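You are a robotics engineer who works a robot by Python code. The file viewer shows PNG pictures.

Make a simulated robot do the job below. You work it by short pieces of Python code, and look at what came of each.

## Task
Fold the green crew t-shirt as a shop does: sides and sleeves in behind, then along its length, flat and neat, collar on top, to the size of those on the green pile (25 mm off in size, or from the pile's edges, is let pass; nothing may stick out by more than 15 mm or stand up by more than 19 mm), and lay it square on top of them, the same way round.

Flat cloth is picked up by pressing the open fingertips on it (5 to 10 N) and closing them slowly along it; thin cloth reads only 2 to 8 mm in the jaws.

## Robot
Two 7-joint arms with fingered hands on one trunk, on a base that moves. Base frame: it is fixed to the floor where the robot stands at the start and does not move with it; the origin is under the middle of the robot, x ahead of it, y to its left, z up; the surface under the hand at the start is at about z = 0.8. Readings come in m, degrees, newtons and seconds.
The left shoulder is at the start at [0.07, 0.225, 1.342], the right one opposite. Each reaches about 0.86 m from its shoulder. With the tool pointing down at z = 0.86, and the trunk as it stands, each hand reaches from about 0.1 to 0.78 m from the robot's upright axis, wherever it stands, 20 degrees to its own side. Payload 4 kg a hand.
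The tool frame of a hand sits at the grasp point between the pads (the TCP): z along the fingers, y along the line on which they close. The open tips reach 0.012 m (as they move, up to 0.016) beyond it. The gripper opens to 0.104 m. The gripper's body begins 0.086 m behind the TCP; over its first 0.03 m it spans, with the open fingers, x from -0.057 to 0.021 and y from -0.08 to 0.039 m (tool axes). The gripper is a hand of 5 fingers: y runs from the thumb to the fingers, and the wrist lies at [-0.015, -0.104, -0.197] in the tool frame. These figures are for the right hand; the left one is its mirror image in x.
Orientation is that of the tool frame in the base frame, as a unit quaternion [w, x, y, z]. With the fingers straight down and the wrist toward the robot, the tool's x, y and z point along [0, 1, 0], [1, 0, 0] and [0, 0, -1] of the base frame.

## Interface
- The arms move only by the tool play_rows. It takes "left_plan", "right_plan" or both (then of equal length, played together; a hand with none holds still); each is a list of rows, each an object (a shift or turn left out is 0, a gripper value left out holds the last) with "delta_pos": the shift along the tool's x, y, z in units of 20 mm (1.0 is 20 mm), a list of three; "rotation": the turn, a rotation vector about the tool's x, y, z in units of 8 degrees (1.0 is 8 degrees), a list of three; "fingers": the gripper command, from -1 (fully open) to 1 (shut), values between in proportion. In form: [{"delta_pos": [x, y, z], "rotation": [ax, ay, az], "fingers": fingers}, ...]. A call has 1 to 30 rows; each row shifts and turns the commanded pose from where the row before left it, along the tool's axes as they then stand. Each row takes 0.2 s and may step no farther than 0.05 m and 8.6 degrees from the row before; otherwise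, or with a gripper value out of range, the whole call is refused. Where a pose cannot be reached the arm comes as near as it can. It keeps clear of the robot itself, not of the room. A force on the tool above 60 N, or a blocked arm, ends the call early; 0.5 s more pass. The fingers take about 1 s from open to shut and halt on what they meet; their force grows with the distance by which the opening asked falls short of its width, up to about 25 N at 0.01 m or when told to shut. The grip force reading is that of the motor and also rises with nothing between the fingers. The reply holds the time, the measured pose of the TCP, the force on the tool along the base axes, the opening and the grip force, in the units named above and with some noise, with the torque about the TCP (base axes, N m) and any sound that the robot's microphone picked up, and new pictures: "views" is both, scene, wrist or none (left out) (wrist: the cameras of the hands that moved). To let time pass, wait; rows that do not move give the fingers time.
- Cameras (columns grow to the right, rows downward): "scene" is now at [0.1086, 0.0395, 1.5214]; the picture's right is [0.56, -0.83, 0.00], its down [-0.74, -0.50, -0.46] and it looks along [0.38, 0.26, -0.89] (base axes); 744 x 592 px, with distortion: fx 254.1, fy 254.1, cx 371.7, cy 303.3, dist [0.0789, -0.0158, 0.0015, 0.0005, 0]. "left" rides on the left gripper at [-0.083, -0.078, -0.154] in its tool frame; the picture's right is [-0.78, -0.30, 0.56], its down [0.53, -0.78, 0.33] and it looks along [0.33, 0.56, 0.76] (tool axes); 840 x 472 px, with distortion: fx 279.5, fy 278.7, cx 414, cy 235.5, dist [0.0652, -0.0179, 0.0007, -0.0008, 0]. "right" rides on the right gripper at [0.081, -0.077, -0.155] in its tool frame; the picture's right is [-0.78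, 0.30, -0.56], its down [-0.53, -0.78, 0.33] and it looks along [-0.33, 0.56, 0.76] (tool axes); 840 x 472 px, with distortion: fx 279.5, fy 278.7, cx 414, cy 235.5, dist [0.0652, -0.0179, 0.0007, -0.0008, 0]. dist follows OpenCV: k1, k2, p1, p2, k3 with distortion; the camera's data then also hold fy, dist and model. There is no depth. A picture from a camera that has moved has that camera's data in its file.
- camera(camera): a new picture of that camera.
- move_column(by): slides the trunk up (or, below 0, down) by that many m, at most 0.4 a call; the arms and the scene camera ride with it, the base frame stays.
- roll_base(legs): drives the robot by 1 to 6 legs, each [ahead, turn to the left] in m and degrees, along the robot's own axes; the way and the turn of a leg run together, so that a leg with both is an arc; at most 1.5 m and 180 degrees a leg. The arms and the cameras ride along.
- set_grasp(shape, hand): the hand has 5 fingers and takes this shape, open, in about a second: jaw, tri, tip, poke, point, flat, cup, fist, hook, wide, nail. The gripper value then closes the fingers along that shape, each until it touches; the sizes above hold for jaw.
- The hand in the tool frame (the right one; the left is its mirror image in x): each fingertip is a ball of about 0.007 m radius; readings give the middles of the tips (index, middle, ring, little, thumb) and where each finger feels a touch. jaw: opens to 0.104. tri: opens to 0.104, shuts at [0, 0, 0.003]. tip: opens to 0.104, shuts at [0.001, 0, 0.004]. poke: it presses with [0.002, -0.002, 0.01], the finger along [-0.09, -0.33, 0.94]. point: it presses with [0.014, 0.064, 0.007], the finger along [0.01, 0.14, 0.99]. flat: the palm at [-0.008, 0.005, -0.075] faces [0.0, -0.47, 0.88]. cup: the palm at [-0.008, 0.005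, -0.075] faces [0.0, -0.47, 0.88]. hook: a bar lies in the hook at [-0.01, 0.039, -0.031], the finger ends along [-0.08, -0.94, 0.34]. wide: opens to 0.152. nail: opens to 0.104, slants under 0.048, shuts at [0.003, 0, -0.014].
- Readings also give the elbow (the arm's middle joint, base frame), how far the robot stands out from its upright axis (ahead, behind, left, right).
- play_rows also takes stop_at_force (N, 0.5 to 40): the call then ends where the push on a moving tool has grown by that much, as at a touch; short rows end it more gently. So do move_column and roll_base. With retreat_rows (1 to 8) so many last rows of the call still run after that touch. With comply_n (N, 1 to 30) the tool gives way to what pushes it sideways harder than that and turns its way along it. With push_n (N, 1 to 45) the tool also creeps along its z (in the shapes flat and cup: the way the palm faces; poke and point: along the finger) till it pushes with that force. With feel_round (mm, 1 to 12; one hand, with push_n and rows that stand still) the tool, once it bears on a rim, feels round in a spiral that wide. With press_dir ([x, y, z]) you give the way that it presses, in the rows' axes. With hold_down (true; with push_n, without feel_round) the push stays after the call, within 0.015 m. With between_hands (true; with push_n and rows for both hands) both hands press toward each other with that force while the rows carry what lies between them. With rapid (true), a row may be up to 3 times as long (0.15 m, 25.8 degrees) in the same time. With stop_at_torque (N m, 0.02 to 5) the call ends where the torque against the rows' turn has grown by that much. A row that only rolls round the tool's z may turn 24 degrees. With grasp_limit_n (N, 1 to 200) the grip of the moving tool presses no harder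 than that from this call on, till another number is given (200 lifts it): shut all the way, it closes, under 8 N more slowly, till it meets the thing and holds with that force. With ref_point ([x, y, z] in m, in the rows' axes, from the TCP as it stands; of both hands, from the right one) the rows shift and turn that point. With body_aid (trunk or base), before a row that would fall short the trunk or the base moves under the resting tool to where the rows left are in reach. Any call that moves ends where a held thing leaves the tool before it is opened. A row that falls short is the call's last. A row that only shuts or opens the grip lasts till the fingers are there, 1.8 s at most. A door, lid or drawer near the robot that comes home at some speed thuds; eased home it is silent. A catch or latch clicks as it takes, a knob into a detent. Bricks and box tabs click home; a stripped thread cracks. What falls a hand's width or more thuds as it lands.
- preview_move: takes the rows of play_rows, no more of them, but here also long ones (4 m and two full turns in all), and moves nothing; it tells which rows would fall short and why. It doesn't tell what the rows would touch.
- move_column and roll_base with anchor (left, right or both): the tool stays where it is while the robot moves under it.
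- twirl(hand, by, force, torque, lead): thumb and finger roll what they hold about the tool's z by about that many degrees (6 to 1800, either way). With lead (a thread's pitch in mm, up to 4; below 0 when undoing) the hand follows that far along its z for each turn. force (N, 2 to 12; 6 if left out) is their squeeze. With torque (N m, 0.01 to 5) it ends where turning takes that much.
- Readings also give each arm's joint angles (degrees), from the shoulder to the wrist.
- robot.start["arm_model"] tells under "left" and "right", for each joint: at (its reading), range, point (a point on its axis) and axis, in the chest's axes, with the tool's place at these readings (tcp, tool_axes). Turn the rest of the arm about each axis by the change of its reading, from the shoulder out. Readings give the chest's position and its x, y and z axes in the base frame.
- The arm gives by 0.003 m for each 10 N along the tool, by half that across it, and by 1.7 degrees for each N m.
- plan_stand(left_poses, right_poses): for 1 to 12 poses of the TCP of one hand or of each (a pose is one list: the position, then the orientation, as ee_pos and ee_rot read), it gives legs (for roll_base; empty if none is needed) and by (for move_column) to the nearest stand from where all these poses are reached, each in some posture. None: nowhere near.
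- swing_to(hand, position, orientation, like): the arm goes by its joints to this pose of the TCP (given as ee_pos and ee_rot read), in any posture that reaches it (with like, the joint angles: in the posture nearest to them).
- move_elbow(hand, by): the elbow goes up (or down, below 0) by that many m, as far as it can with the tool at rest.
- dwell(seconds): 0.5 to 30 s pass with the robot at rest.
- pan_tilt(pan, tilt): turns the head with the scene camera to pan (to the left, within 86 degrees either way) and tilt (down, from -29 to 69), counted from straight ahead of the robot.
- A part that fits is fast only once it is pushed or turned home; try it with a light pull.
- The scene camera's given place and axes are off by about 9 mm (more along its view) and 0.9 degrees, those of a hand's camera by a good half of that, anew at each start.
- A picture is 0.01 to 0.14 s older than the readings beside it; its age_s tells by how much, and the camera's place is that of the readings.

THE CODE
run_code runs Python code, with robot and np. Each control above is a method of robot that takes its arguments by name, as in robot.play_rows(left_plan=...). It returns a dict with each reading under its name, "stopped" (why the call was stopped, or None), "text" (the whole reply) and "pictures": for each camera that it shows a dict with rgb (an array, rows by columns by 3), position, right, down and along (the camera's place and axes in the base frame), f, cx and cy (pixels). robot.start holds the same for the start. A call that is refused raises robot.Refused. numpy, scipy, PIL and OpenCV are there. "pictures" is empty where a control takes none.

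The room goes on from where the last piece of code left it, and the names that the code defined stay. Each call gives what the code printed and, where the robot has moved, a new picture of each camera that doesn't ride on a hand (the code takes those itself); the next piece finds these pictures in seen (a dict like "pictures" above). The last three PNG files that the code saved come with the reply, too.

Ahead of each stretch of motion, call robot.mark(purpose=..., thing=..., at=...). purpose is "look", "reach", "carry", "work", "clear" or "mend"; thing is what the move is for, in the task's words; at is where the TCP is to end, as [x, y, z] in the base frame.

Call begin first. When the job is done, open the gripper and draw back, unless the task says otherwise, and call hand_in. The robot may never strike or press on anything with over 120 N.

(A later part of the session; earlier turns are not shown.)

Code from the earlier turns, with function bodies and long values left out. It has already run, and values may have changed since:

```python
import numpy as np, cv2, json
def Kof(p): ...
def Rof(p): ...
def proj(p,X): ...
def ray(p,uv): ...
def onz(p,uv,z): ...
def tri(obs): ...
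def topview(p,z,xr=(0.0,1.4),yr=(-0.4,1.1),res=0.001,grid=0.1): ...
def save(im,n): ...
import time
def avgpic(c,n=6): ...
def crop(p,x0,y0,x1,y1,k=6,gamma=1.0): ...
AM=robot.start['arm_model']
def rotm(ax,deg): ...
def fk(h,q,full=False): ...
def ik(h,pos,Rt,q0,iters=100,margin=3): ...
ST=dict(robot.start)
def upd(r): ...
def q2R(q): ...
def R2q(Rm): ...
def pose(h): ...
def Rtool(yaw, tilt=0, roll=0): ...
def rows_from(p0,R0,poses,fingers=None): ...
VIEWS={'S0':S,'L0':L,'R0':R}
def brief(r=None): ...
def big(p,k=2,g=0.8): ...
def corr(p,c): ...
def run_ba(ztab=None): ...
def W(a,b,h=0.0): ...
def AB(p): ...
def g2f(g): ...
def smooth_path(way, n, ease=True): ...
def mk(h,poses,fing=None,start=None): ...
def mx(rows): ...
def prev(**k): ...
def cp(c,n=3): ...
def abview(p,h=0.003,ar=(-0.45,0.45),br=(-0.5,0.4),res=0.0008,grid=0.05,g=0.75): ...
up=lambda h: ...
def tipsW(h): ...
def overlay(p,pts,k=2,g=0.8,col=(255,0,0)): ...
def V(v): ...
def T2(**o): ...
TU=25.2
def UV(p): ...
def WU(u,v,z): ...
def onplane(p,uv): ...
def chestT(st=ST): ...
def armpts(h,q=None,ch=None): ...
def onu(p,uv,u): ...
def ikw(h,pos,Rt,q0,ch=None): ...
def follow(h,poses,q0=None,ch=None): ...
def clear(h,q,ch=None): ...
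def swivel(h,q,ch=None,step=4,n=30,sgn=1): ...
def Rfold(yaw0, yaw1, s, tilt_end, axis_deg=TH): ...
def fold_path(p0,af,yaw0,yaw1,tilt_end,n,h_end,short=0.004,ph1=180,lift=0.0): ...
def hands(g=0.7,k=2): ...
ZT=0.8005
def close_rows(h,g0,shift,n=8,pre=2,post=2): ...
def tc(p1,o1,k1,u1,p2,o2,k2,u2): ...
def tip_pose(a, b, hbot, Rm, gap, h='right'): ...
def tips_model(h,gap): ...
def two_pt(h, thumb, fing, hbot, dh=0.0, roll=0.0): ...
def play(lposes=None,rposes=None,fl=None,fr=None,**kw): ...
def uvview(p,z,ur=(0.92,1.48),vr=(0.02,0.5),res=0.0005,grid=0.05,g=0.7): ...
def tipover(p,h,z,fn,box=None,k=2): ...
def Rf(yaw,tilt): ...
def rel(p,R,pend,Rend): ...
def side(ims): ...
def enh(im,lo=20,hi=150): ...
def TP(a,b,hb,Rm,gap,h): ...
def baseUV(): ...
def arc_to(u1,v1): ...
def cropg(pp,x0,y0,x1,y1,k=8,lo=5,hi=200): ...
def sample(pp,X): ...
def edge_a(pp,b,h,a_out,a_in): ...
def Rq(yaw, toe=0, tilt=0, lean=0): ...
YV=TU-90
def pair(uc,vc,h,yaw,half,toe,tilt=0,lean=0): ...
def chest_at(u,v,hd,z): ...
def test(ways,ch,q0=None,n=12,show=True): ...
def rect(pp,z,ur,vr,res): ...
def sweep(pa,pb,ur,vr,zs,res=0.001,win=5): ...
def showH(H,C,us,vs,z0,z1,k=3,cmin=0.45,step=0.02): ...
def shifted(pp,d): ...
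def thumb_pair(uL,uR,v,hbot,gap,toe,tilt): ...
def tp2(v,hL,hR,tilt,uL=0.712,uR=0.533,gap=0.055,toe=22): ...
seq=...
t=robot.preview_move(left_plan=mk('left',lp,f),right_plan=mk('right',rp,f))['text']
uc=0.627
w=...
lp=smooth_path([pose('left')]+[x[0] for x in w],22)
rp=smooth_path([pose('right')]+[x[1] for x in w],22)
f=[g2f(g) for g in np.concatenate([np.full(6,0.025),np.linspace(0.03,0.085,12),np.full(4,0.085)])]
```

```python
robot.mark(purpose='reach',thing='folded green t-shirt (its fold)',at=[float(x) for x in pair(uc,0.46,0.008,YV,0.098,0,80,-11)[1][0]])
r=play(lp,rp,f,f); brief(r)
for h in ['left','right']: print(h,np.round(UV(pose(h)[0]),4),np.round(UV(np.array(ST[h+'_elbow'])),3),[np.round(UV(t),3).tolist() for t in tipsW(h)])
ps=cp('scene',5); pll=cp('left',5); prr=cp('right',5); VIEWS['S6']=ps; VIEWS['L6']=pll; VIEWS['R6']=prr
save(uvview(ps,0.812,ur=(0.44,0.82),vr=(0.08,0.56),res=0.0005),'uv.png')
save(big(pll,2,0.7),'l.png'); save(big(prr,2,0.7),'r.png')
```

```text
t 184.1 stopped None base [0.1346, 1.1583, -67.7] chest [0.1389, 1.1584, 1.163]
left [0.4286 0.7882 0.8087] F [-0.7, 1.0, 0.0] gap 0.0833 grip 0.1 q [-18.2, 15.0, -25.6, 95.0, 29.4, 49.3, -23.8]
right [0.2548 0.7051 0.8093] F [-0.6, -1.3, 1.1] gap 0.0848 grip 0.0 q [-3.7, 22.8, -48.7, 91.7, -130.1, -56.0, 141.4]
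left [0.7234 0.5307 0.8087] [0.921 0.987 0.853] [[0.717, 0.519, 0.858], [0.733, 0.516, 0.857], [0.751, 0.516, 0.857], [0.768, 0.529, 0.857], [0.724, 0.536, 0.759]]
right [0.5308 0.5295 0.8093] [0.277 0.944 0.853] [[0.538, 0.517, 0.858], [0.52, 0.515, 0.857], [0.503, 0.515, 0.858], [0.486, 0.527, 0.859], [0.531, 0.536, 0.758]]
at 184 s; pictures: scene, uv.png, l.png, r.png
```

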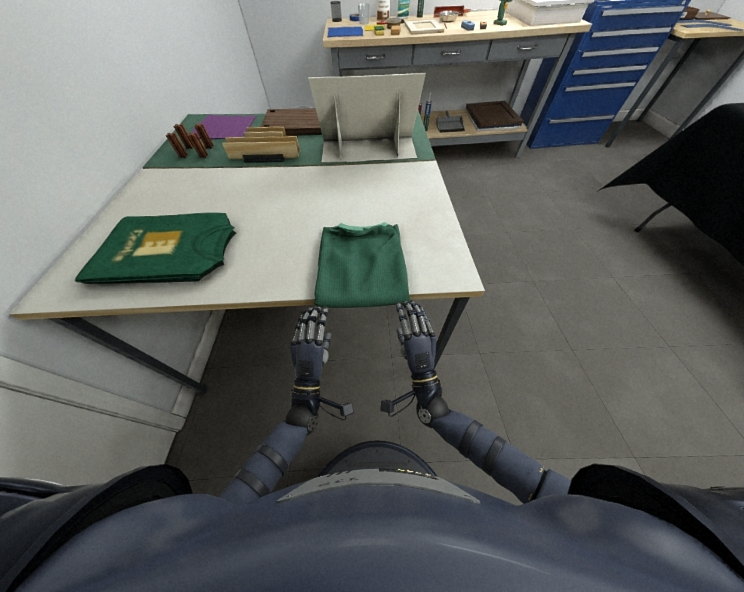

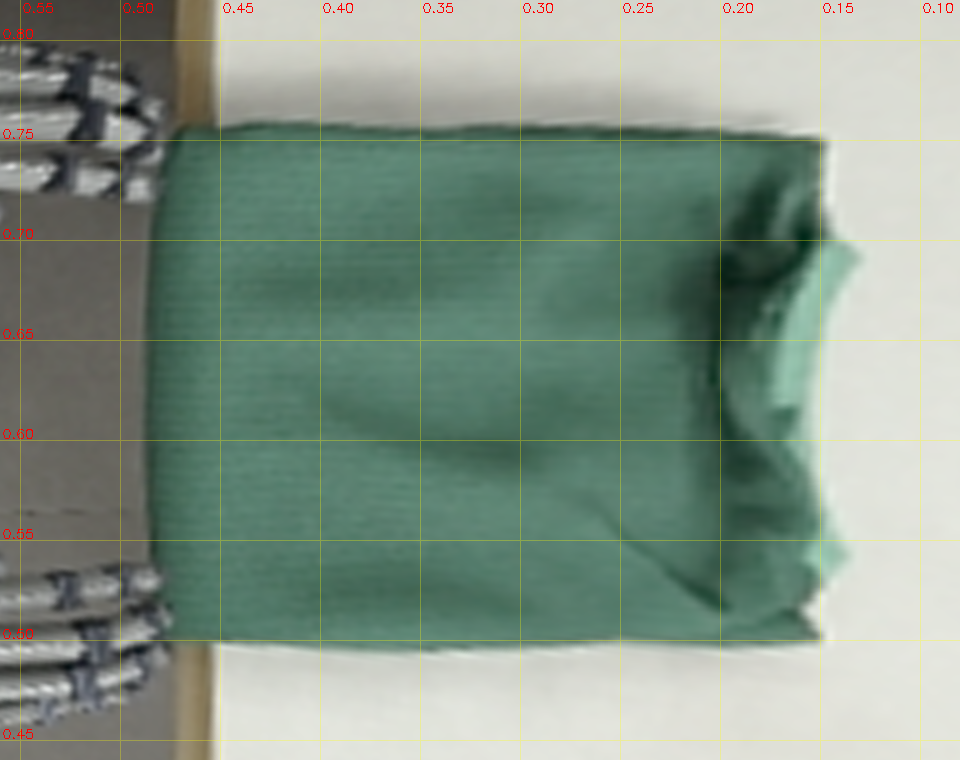

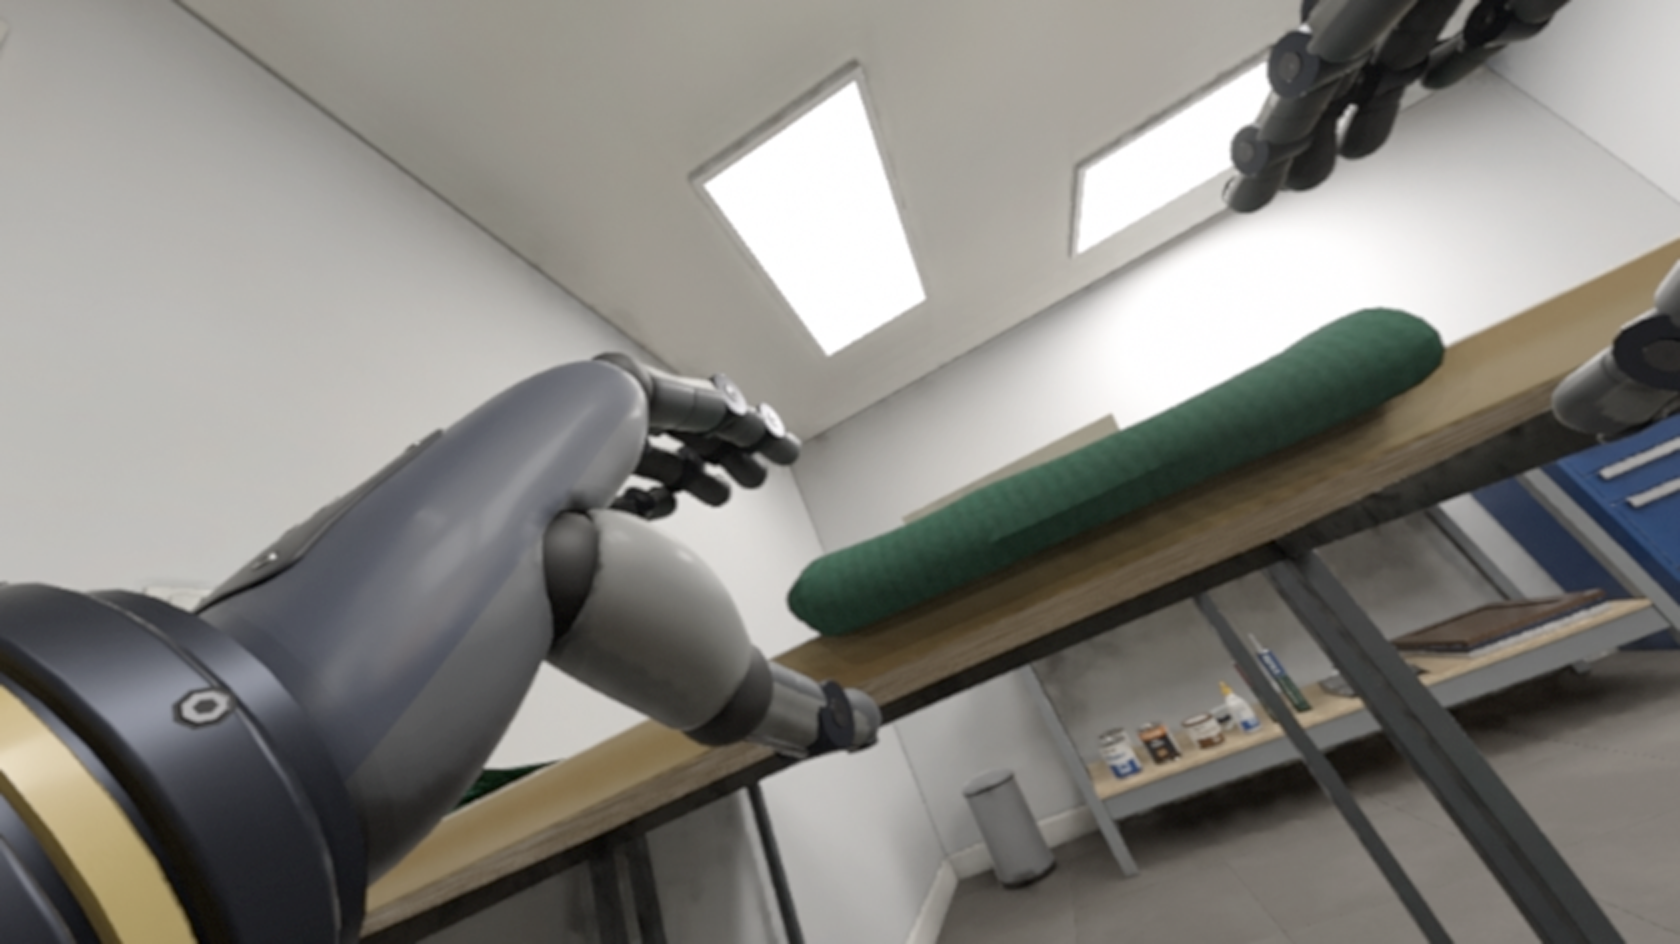

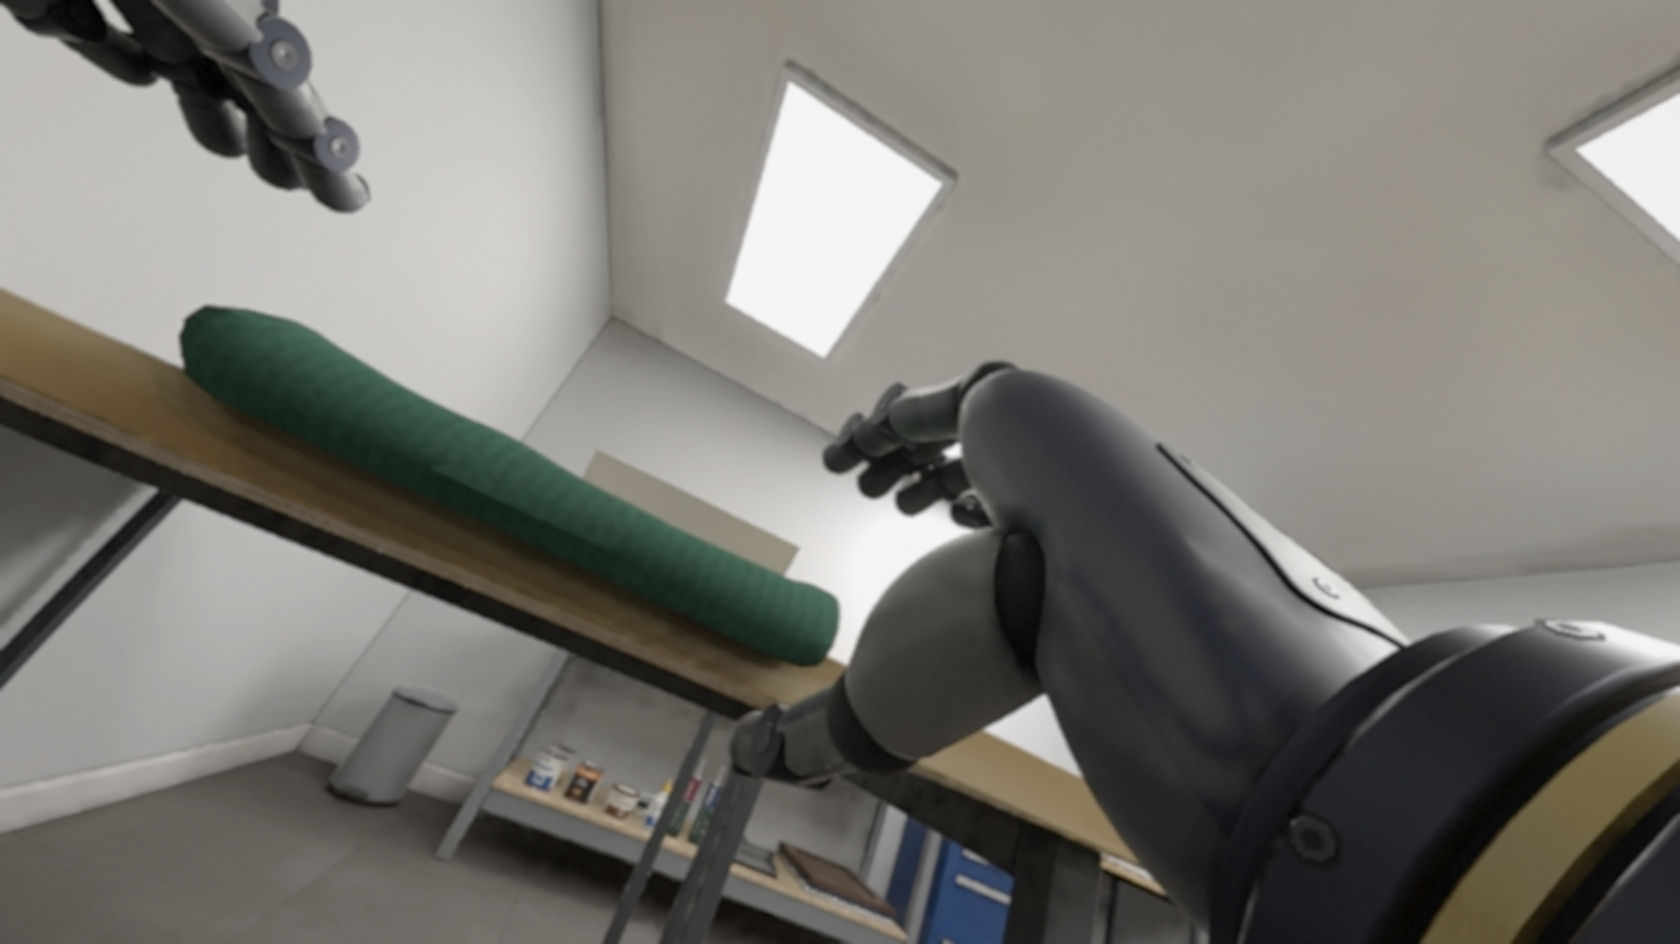

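```python
def prof(pp,pts): return sample(pp,np.array(pts))
for nm in ['L5','R5','L4','R4','S4','S6']:
    pp=VIEWS[nm]; o=[]
    for u in (0.42,0.48,0.78,0.85):
        vv=np.linspace(0.42,0.47,101); c=prof(pp,[WU(u,v,ZT) for v in vv]); uv=proj(pp,WU(u,0.445,ZT)[None])[0]
        g=np.gradient(cv2.GaussianBlur(c[:,2][None],(0,0),1.5)[0]); i=np.argmin(g)
        o.append((round(vv[i],4) if 0<uv[0]<pp['rgb'].shape[1] and 0<uv[1]<pp['rgb'].shape[0] else None))
    print(nm,o)
def green(c): return (c[:,1]>c[:,0]*1.25)&(c[:,1]>c[:,2]*1.05)
for u in (0.724,0.627,0.53):
    lines=[]
    for pp in (pll,prr):
        zz=np.linspace(0.77,0.86,181); m=green(prof(pp,[WU(u,0.468,z) for z in zz])); 
        if m.any():
            cam=np.ravel(UV(np.array(pp['position']))); zi=zz[m]
            for zt,sg in ((zi.min(),-1),(zi.max(),1)):
                d=np.array([0.468-cam[1],zt-cam[2]]); d/=np.linalg.norm(d); n=np.array([d[1],-d[0]]); n*=np.sign(n[1])*sg
                lines.append((n,n@np.array([0.468,zt])))
            print(u,np.round(cam,3),zi.min().round(4),zi.max().round(4))
    pp=VIEWS['S6']; vv=np.linspace(0.44,0.52,161); m=green(prof(pp,[WU(u,v,0.812) for v in vv])); vt=vv[np.argmin(m)]
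    cam=np.ravel(UV(np.array(pp['position']))); d=np.array([vt-cam[1],0.812-cam[2]]); d/=np.linalg.norm(d); n=np.array([-d[1],d[0]]); n*=np.sign(n[0])
    lines.append((n,n@np.array([vt,0.812])))
    A_=np.array([[l[0][0],l[0][1],1] for l in lines]); b_=np.array([l[1] for l in lines]); print('u',u,'vt',vt,'circle v,z,r',np.round(np.linalg.lstsq(A_,b_,rcond=None)[0],4))
```

```text
L5 [None, np.float64(0.4435), np.float64(0.444), None]
R5 [None, np.float64(0.441), None, None]
L4 [np.float64(0.4415), np.float64(0.442), np.float64(0.442), np.float64(0.4425)]
R4 [np.float64(0.443), np.float64(0.4425), None, None]
S4 [np.float64(0.4455), np.float64(0.4455), np.float64(0.443), np.float64(0.4425)]
S6 [np.float64(0.4445), np.float64(0.444), np.float64(0.445), np.float64(0.4445)]
0.724 [0.666 0.704 0.755] 0.7905 0.8235
0.724 [0.576 0.702 0.769] 0.7945 0.8285
u 0.724 vt 0.48050000000000004 circle v,z,r [0.4586 0.8109 0.0171]
0.627 [0.666 0.704 0.755] 0.7885 0.818
0.627 [0.576 0.702 0.769] 0.792 0.8215
u 0.627 vt 0.48750000000000004 circle v,z,r [0.4648 0.8054 0.0147]
0.53 [0.666 0.704 0.755] 0.787 0.818
0.53 [0.576 0.702 0.769] 0.79 0.82
u 0.53 vt 0.47750000000000004 circle v,z,r [0.4537 0.8061 0.0159]
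at 184 s; pictures: none, as the robot has not moved
```

```python
RNG=np.array(AM['right']['range']); RNGL=np.array(AM['left']['range']); print(RNGL.tolist())
YP=TU+1.0
def laypair(u,z,tilt,half=0.0975,vc=None):
    vc=0.229+(u-1.2)*np.tan(np.radians(1.0)) if vc is None else vc
    return pair(u,vc,z-ZT,YP,half,0,tilt,-11)
def armworld(h,q,ch):
    try: return armpts(h,q,ch)
    except TypeError: raise
def torso_d(P,ch):
    c,Rm=ch; x=(P-c)@Rm
    def bd(x,lo,hi): return np.linalg.norm(np.maximum(np.maximum(lo-x,x-hi),0),axis=-1)
    return np.minimum(bd(x,np.array([-0.15,-0.16,-0.28]),np.array([0.13,0.16,0.05])),bd(x,np.array([-0.1,-0.09,0]),np.array([0.14,0.09,0.3])))
qinit={'left':np.array([40,20,-30,105,20,-90,25.]),'right':np.array([40,15,-35,100,20,-90,20.])}
def evalstand(u,v,hd,z,t0=20,t1=-15,verbose=False):
    ch=chest_at(u,v,hd,z); lay=[laypair(1.0,1.19,t0),laypair(1.09,1.10,t0*0.7),laypair(1.18,1.01,t0*0.3),laypair(1.27,0.93,t1*0.5),laypair(1.35,0.88,t1)]
    # carry pose straight ahead of the robot first
    a=np.radians(hd); carry=pair(u+0.46*np.cos(a),v+0.46*np.sin(a),1.2-ZT,TU+hd,0.0975,0,t0,-11)
    worst=1e9; info=[]
    for i,h in enumerate(['left','right']):
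        q,e=ikw(h,carry[i][0],carry[i][1],qinit[h],ch)
        poses=smooth_path([carry[i],lay[0][i]],4)+[l[i] for l in lay[1:]]
        qs=follow(h,poses,q,ch); rg=RNG if h=='right' else RNGL
        for q,e in qs[3:]:
            m=min((q-rg[:,0]).min(),(rg[:,1]-q).min(),q[3]-22)
            P=armpts(h,q,ch); seg=np.array([P[3]+(P[5]-P[3])*t for t in np.linspace(0,1,6)])
            d=torso_d(seg,ch).min()
            s=min(m-3,(d-0.055)*400)-float(e)*2000
            worst=min(worst,s); info.append((h,np.round(q).astype(int).tolist(),round(float(e),4),round(d,3)))
    if verbose:
        for x in info: print(x)
    return worst
t0_=time.time(); resu=[]
for hd in (-60,-45,-30,-15):
  for u in (0.72,0.8,0.88):
    for v in (0.5,0.6,0.7):
      for z in (1.28,1.38):
        resu.append((evalstand(u,v,hd,z),u,v,hd,z))
        if time.time()-t0_>150: break
resu.sort(reverse=True); print(np.round(resu[:14],2)); print(time.time()-t0_)
```

```text
[[-66.0, 170.0], [-23.0, 147.0], [-147.0, 147.0], [2.0, 144.0], [-164.0, 164.0], [-115.0, 115.0], [-172.0, 172.0]]
[[ -32.81    0.72    0.5   -15.      1.28]
 [ -44.53    0.8     0.5   -30.      1.28]
 [ -56.2     0.88    0.5   -45.      1.38]
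 [ -63.41    0.72    0.6   -15.      1.28]
 [ -64.17    0.72    0.5   -15.      1.38]
 [ -65.44    0.88    0.5   -30.      1.38]
 [ -66.45    0.88    0.5   -15.      1.38]
 [ -69.99    0.8     0.5   -15.      1.38]
 [ -70.09    0.8     0.5   -15.      1.28]
 [ -79.05    0.88    0.6   -45.      1.28]
 [ -80.01    0.88    0.5   -30.      1.28]
 [ -95.7     0.88    0.5   -60.      1.38]
 [-100.55    0.72    0.5   -30.      1.28]
 [-101.6     0.72    0.6   -15.      1.38]]
18.956724882125854
at 184 s; pictures: none, as the robot has not moved
```

```python
for s in [(0.72,0.5,-15,1.28),(0.8,0.5,-30,1.28),(0.88,0.5,-45,1.38)]:
    print(s); evalstand(*s,verbose=True)
```

```text
(0.72, 0.5, -15, 1.28)
('left', [124, -15, -89, 125, 78, -112, 153], 0.0, np.float64(0.005))
('left', [114, -5, -108, 123, 61, -97, 148], 0.0, np.float64(0.107))
('left', [104, 4, -120, 111, 50, -78, 139], 0.0, np.float64(0.224))
('left', [95, 8, -123, 87, 60, -55, 117], 0.0, np.float64(0.285))
('left', [85, 4, -121, 56, 80, -46, 86], 0.0, np.float64(0.277))
('right', [21, 34, 38, 141, 79, -112, 16], 0.0164, np.float64(0.262))
('right', [14, 25, 18, 134, 53, -99, 6], 0.0002, np.float64(0.215))
('right', [20, 21, 2, 112, 40, -89, 0], 0.0, np.float64(0.197))
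('right', [36, 16, -10, 78, 33, -84, -3], 0.0, np.float64(0.208))
('right', [59, 6, -14, 29, 31, -68, -13], 0.0, np.float64(0.251))
(0.8, 0.5, -30, 1.28)
('left', [154, -19, -90, 127, 109, -93, 169], 0.0, np.float64(0.0))
('left', [153, -20, -116, 132, 95, -66, 169], 0.0124, np.float64(0.055))
('left', [138, -20, -142, 125, 78, -51, 169], 0.0223, np.float64(0.148))
('left', [110, 12, -144, 114, 54, -53, 154], 0.0, np.float64(0.261))
('left', [101, 18, -144, 94, 64, -39, 130], 0.0, np.float64(0.299))
('right', [27, 30, 27, 141, 84, -112, 15], 0.0188, np.float64(0.247))
('right', [18, 21, 7, 136, 55, -101, 4], 0.0002, np.float64(0.194))
('right', [22, 16, -9, 115, 41, -91, -1], 0.0, np.float64(0.17))
('right', [36, 8, -20, 83, 33, -86, -4], 0.0002, np.float64(0.178))
('right', [53, -3, -23, 40, 31, -73, -11], 0.0001, np.float64(0.219))
(0.88, 0.5, -45, 1.38)
('left', [-26, -20, -89, 123, -108, -112, 63], 0.0171, np.float64(0.0))
('left', [-22, -12, -68, 131, -85, -106, 67], 0.0, np.float64(0.0))
('left', [-19, -2, -44, 131, -56, -95, 71], 0.0001, np.float64(0.0))
('left', [-12, 3, -20, 120, -24, -87, 67], 0.0, np.float64(0.037))
('left', [-3, 7, -9, 105, -7, -81, 61], 0.0, np.float64(0.101))
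('right', [9, 10, 25, 141, 74, -112, -14], 0.012, np.float64(0.136))
('right', [4, 3, 5, 131, 47, -99, -24], 0.0, np.float64(0.091))
('right', [10, -2, -8, 108, 32, -88, -28], 0.0, np.float64(0.066))
('right', [25, -9, -15, 74, 20, -79, -25], 0.0, np.float64(0.095))
('right', [54, -19, -13, 14, 20, -55, -27], 0.0001, np.float64(0.202))
at 184 s; pictures: none, as the robot has not moved
```

```python
def score(h,qs,ch):
    rg=RNG if h=='right' else RNGL; w=1e9; info=[]
    for q,e in qs:
        m=min((q-rg[:,0]).min(),(rg[:,1]-q).min(),q[3]-22)
        P=armpts(h,q,ch); seg=np.array([P[3]+(P[5]-P[3])*t for t in np.linspace(0,1,6)])
        d=float(torso_d(seg,ch).min())
        w=min(w,min(m-3,(d-0.055)*400)-float(e)*2000); info.append((h,np.round(q).astype(int).tolist(),round(float(e),4),round(d,3)))
    return w,info
def eval2(uB,vB,hd,roll,zA,zB,t0=20,tm=10,t1=-15,verbose=False):
    a=np.radians(hd); uA,vA=uB-roll*np.cos(a),vB-roll*np.sin(a)
    chA=chest_at(uA,vA,hd,zA); chB=chest_at(uB,vB,hd,zB)
    carry=pair(uA+0.5*np.cos(a),vA+0.5*np.sin(a),1.2-ZT,TU+hd,0.0975,0,t0,-11)
    l1=[laypair(1.0,1.19,t0),laypair(1.08,1.11,(t0+tm)/2),laypair(1.16,1.03,tm)]; l2=[laypair(1.16,1.03,tm),laypair(1.27,0.93,t1*0.5),laypair(1.35,0.88,t1)]
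    W_=1e9
    for i,h in enumerate(['left','right']):
        q,e=ikw(h,carry[i][0],carry[i][1],qinit[h],chA)
        qs=follow(h,smooth_path([carry[i],l1[0][i]],4)+[l[i] for l in l1[1:]],q,chA)
        w,inf=score(h,qs[3:],chA); W_=min(W_,w)
        qs2=follow(h,[l[i] for l in l2],qs[-1][0],chB)
        w,inf2=score(h,qs2,chB); W_=min(W_,w)
        if verbose:
            for x in inf+inf2: print(x)
    return W_
t0_=time.time(); resu=[]
for hd in (-50,-40,-30,-20):
  for uB in (0.80,0.86,0.92):
    for vB in (0.50,0.56):
      for roll in (0.18,0.25,0.32):
       for zA,zB in ((1.44,1.44),(1.44,1.34),(1.38,1.38)):
        resu.append((eval2(uB,vB,hd,roll,zA,zB),uB,vB,hd,roll,zA,zB))
resu.sort(reverse=True); print(np.round(resu[:14],2)); print(time.time()-t0_)
eval2(*resu[0][1:],verbose=True)
```

```text
[[-2.000e-02  8.600e-01  5.600e-01 -2.000e+01  3.200e-01  1.380e+00
   1.380e+00]
 [-4.000e-02  8.000e-01  5.600e-01 -2.000e+01  2.500e-01  1.440e+00
   1.340e+00]
 [-4.600e-01  8.000e-01  5.600e-01 -2.000e+01  1.800e-01  1.440e+00
   1.340e+00]
 [-3.230e+00  8.600e-01  5.600e-01 -2.000e+01  2.500e-01  1.440e+00
   1.440e+00]
 [-4.360e+00  8.000e-01  5.600e-01 -2.000e+01  2.500e-01  1.380e+00
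   1.380e+00]
 [-5.600e+00  8.000e-01  5.000e-01 -2.000e+01  2.500e-01  1.380e+00
   1.380e+00]
 [-6.740e+00  8.600e-01  5.600e-01 -2.000e+01  2.500e-01  1.440e+00
   1.340e+00]
 [-1.034e+01  8.000e-01  5.000e-01 -2.000e+01  1.800e-01  1.440e+00
   1.340e+00]
 [-1.069e+01  9.200e-01  5.600e-01 -2.000e+01  3.200e-01  1.440e+00
   1.440e+00]
 [-1.108e+01  8.000e-01  5.000e-01 -2.000e+01  2.500e-01  1.440e+00
   1.340e+00]
 [-1.245e+01  8.000e-01  5.000e-01 -3.000e+01  1.800e-01  1.440e+00
   1.340e+00]
 [-1.358e+01  8.000e-01  5.000e-01 -3.000e+01  2.500e-01  1.440e+00
   1.340e+00]
 [-1.485e+01  8.600e-01  5.000e-01 -2.000e+01  3.200e-01  1.380e+00
   1.380e+00]
 [-1.494e+01  8.000e-01  5.000e-01 -2.000e+01  1.800e-01  1.380e+00
   1.380e+00]]
19.780972480773926
('left', [53, -20, -65, 84, -16, -108, 81], 0.0, 0.189)
('left', [52, -15, -62, 71, -12, -91, 83], 0.0, 0.192)
('left', [55, -16, -58, 46, -7, -69, 83], 0.0001, 0.2)
('left', [22, -7, -78, 107, -30, -112, 89], 0.0, 0.069)
('left', [25, 0, -59, 90, -6, -88, 84], 0.0002, 0.102)
('left', [32, -1, -52, 69, 6, -74, 76], 0.0, 0.134)
('right', [28, 46, 0, 94, 74, -68, -14], 0.0, 0.311)
('right', [39, 36, -13, 73, 67, -63, -21], 0.0, 0.286)
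('right', [57, 22, -19, 34, 65, -55, -39], 0.0001, 0.277)
('right', [-18, 51, 7, 120, 65, -49, -3], 0.0, 0.282)
('right', [20, 37, -25, 87, 53, -63, -2], 0.0001, 0.264)
('right', [39, 22, -32, 53, 51, -63, -11], 0.0, 0.232)
at 184 s; pictures: none, as the robot has not moved
```

```python
w=[pair(0.627,0.458,0.0085,YV,0.0975,0,80,-11)]
lp=smooth_path([pose('left')]+[x[0] for x in w],7); rp=smooth_path([pose('right')]+[x[1] for x in w],7)
f=[g2f(g) for g in np.linspace(0.085,0.062,8)[1:]]
t=robot.preview_move(left_plan=mk('left',lp,f),right_plan=mk('right',rp,f))['text']; print(t[:100])
if t.startswith('every row'):
    robot.mark(purpose='reach',thing='folded green t-shirt (its fold)',at=[float(x) for x in rp[-1][0]])
    r=play(lp,rp,f,f); brief(r)
    for h in ['left','right']: print(h,np.round(UV(pose(h)[0]),4),[np.round(UV(t),4).tolist() for t in tipsW(h)])
    ps=cp('scene',3); save(cropg(ps,290,260,440,370,8,0,255),'s.png')
    hands()
```

```text
every row is in reach
left fingertips at the last pose, as now bent (base frame): [[0.46, 0.709, 0.8
t 186.0 stopped None base [0.1346, 1.1583, -67.7] chest [0.1389, 1.1585, 1.163]
left [0.4609 0.7225 0.8085] F [-0.2, 1.4, -1.7] gap 0.0631 grip 0.1 q [-7.4, 12.7, -24.4, 86.6, 30.4, 45.7, -21.4]
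right [0.2832 0.6397 0.8086] F [0.2, -0.6, 0.9] gap 0.0607 grip 0.0 q [6.1, 19.2, -48.5, 82.2, -127.5, -53.8, 145.1]
left [0.7247 0.4575 0.8085] [[0.718, 0.4477, 0.8455], [0.7339, 0.445, 0.8453], [0.7521, 0.4446, 0.8456], [0.7684, 0.4544, 0.8494], [0.7236, 0.4606, 0.771]]
right [0.5286 0.4582 0.8086] [[0.5353, 0.4489, 0.8457], [0.5187, 0.4457, 0.8455], [0.5004, 0.446, 0.8468], [0.4841, 0.4552, 0.8492], [0.5298, 0.4616, 0.7708]]
at 186 s; pictures: scene, s.png, l.png, r.png
```

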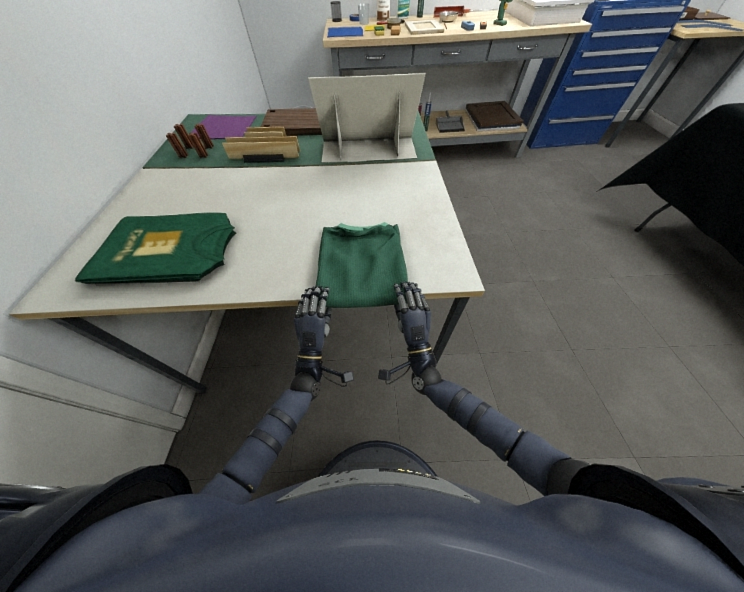

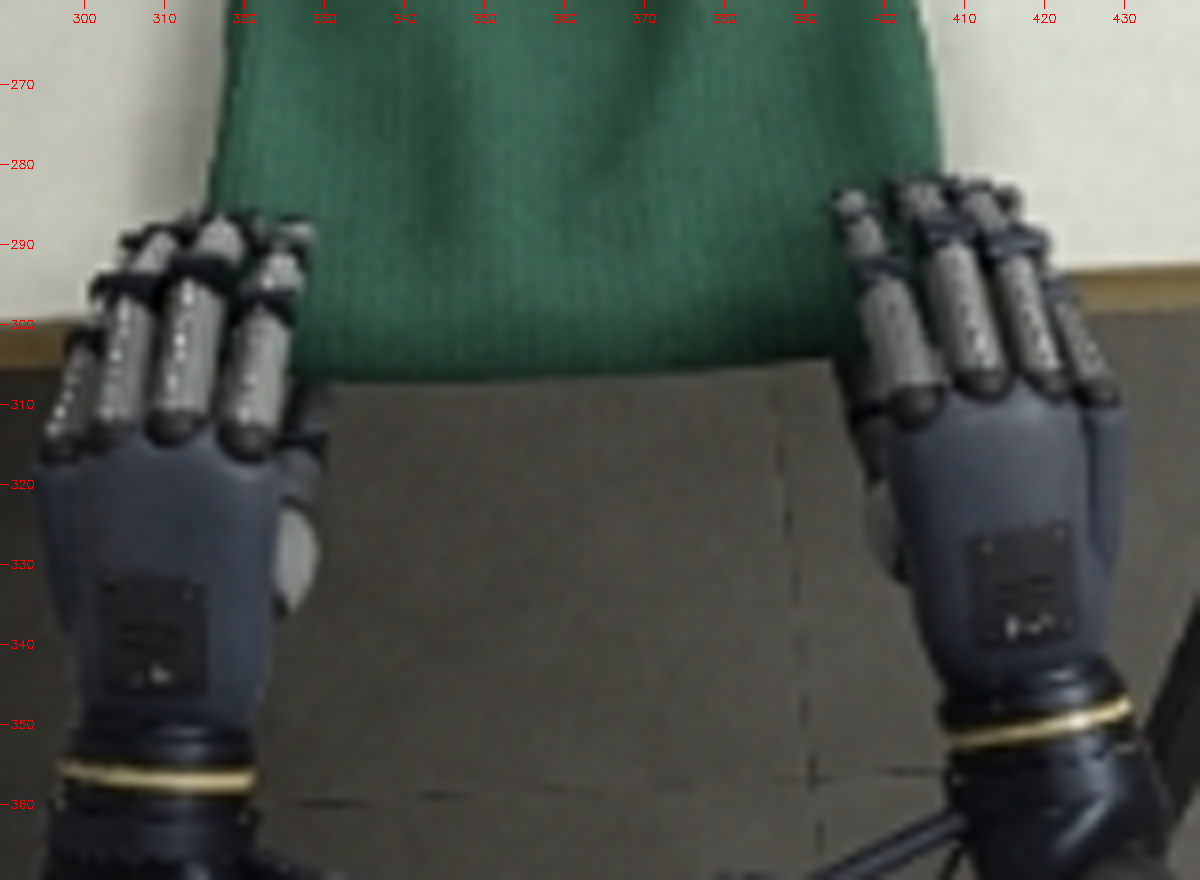

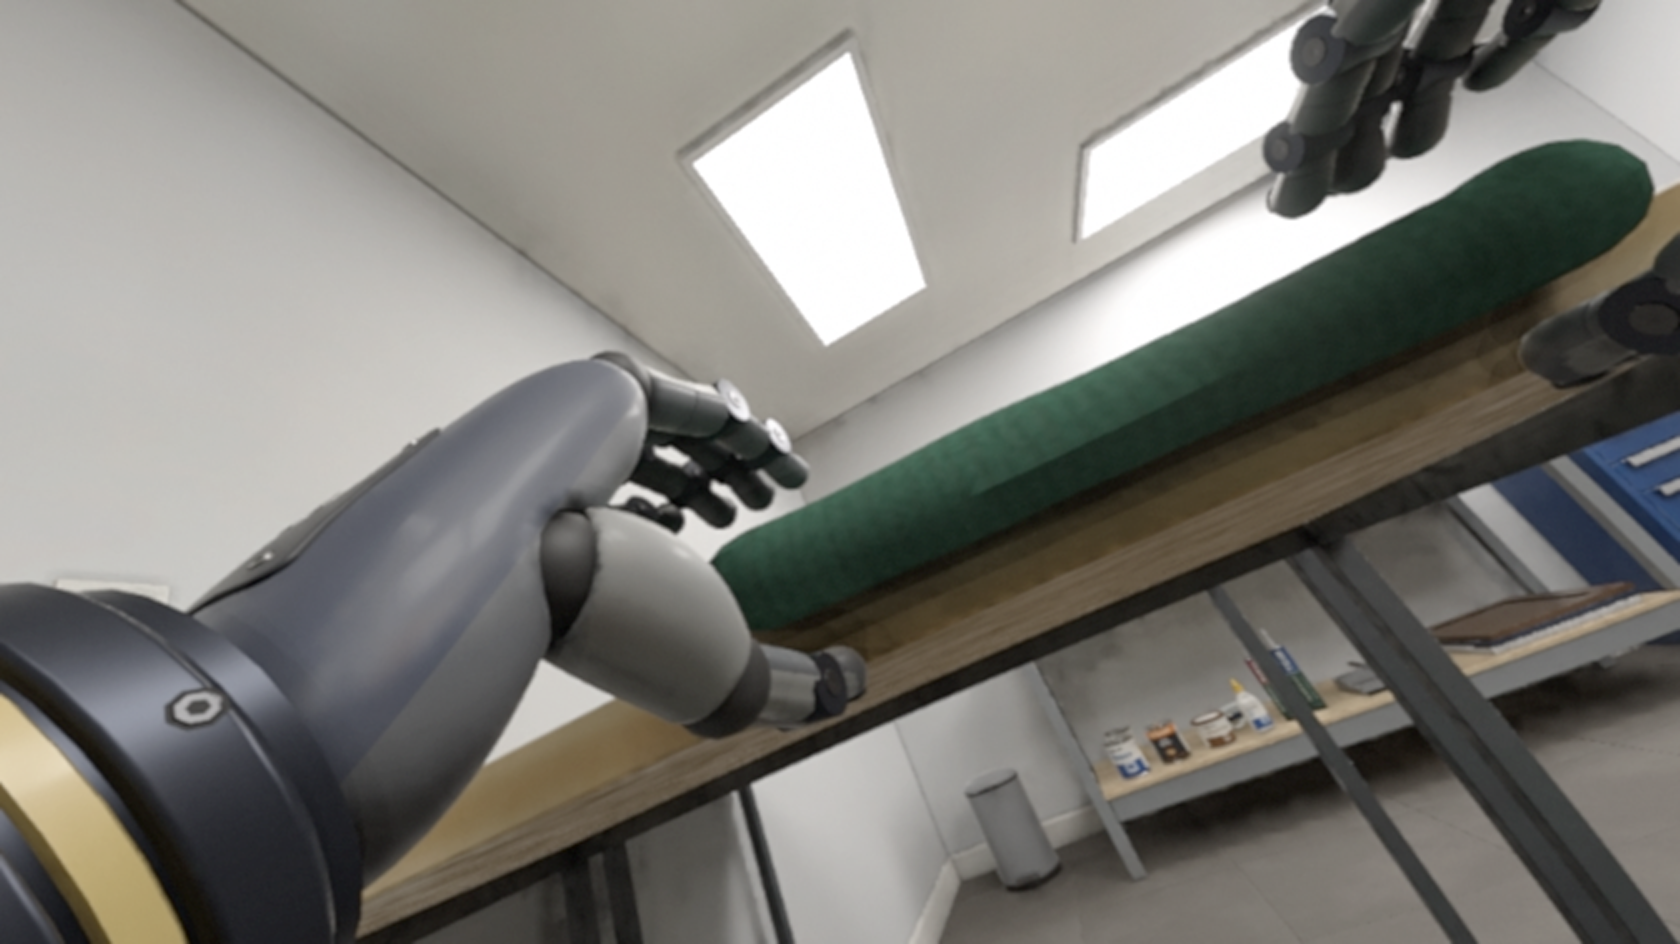

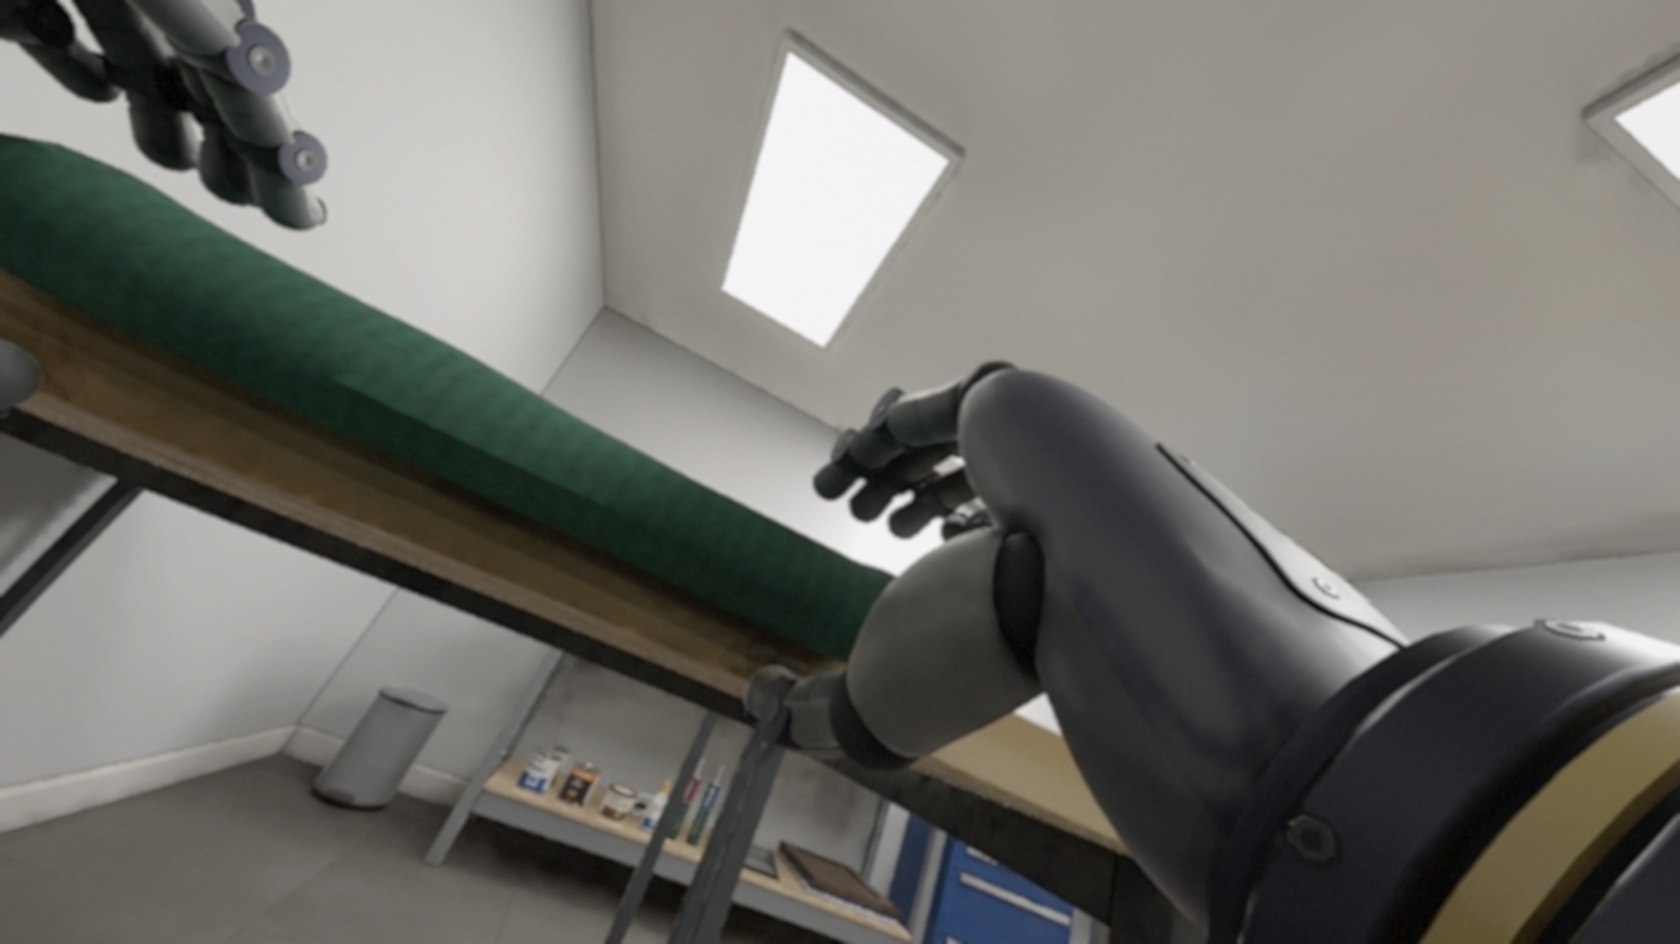

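```python
w=[pair(0.627,0.4555,0.0105,YV,0.0975,0,80,-11)]
lp=smooth_path([pose('left')]+[x[0] for x in w],8); rp=smooth_path([pose('right')]+[x[1] for x in w],8)
lp+=lp[-1:]*2; rp+=rp[-1:]*2
f=list(np.linspace(g2f(0.062),1,9)[1:])+[1,1]
r=play(lp,rp,f,f); brief(r)
for h in ['left','right']: print(h,np.round(UV(pose(h)[0]),4),[np.round(UV(t),4).tolist() for t in tipsW(h)],ST.get(h+'_touch'))
ps=cp('scene',3); save(cropg(ps,290,215,440,340,8,0,255),'s.png')
hands()
```

```text
t 189.1 stopped None base [0.1346, 1.1583, -67.7] chest [0.1388, 1.159, 1.1631]
left [0.4616 0.7212 0.8111] F [-0.1, 0.4, -1.8] gap 0.0085 grip 25.3 q [-7.1, 13.1, -24.4, 86.9, 30.4, 45.2, -21.0]
right [0.2851 0.6382 0.8123] F [1.0, -1.7, 4.9] gap 0.0005 grip 25.6 q [6.4, 19.1, -48.4, 82.5, -127.4, -53.3, 144.4]
left [0.7247 0.456  0.8111] [[0.718, 0.4512, 0.8207], [0.7351, 0.4502, 0.8209], [0.7523, 0.448, 0.8176], [0.768, 0.4578, 0.8206], [0.7233, 0.4571, 0.8042]] None
right [0.5297 0.4561 0.8123] [[0.5367, 0.452, 0.816], [0.519, 0.4473, 0.8147], [0.5019, 0.4493, 0.8133], [0.4844, 0.4601, 0.8144], [0.5306, 0.4561, 0.7962]] [[0.0098, 0.0297, 0.012], None, None, None, None]
at 190 s; pictures: scene, s.png, l.png, r.png
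```

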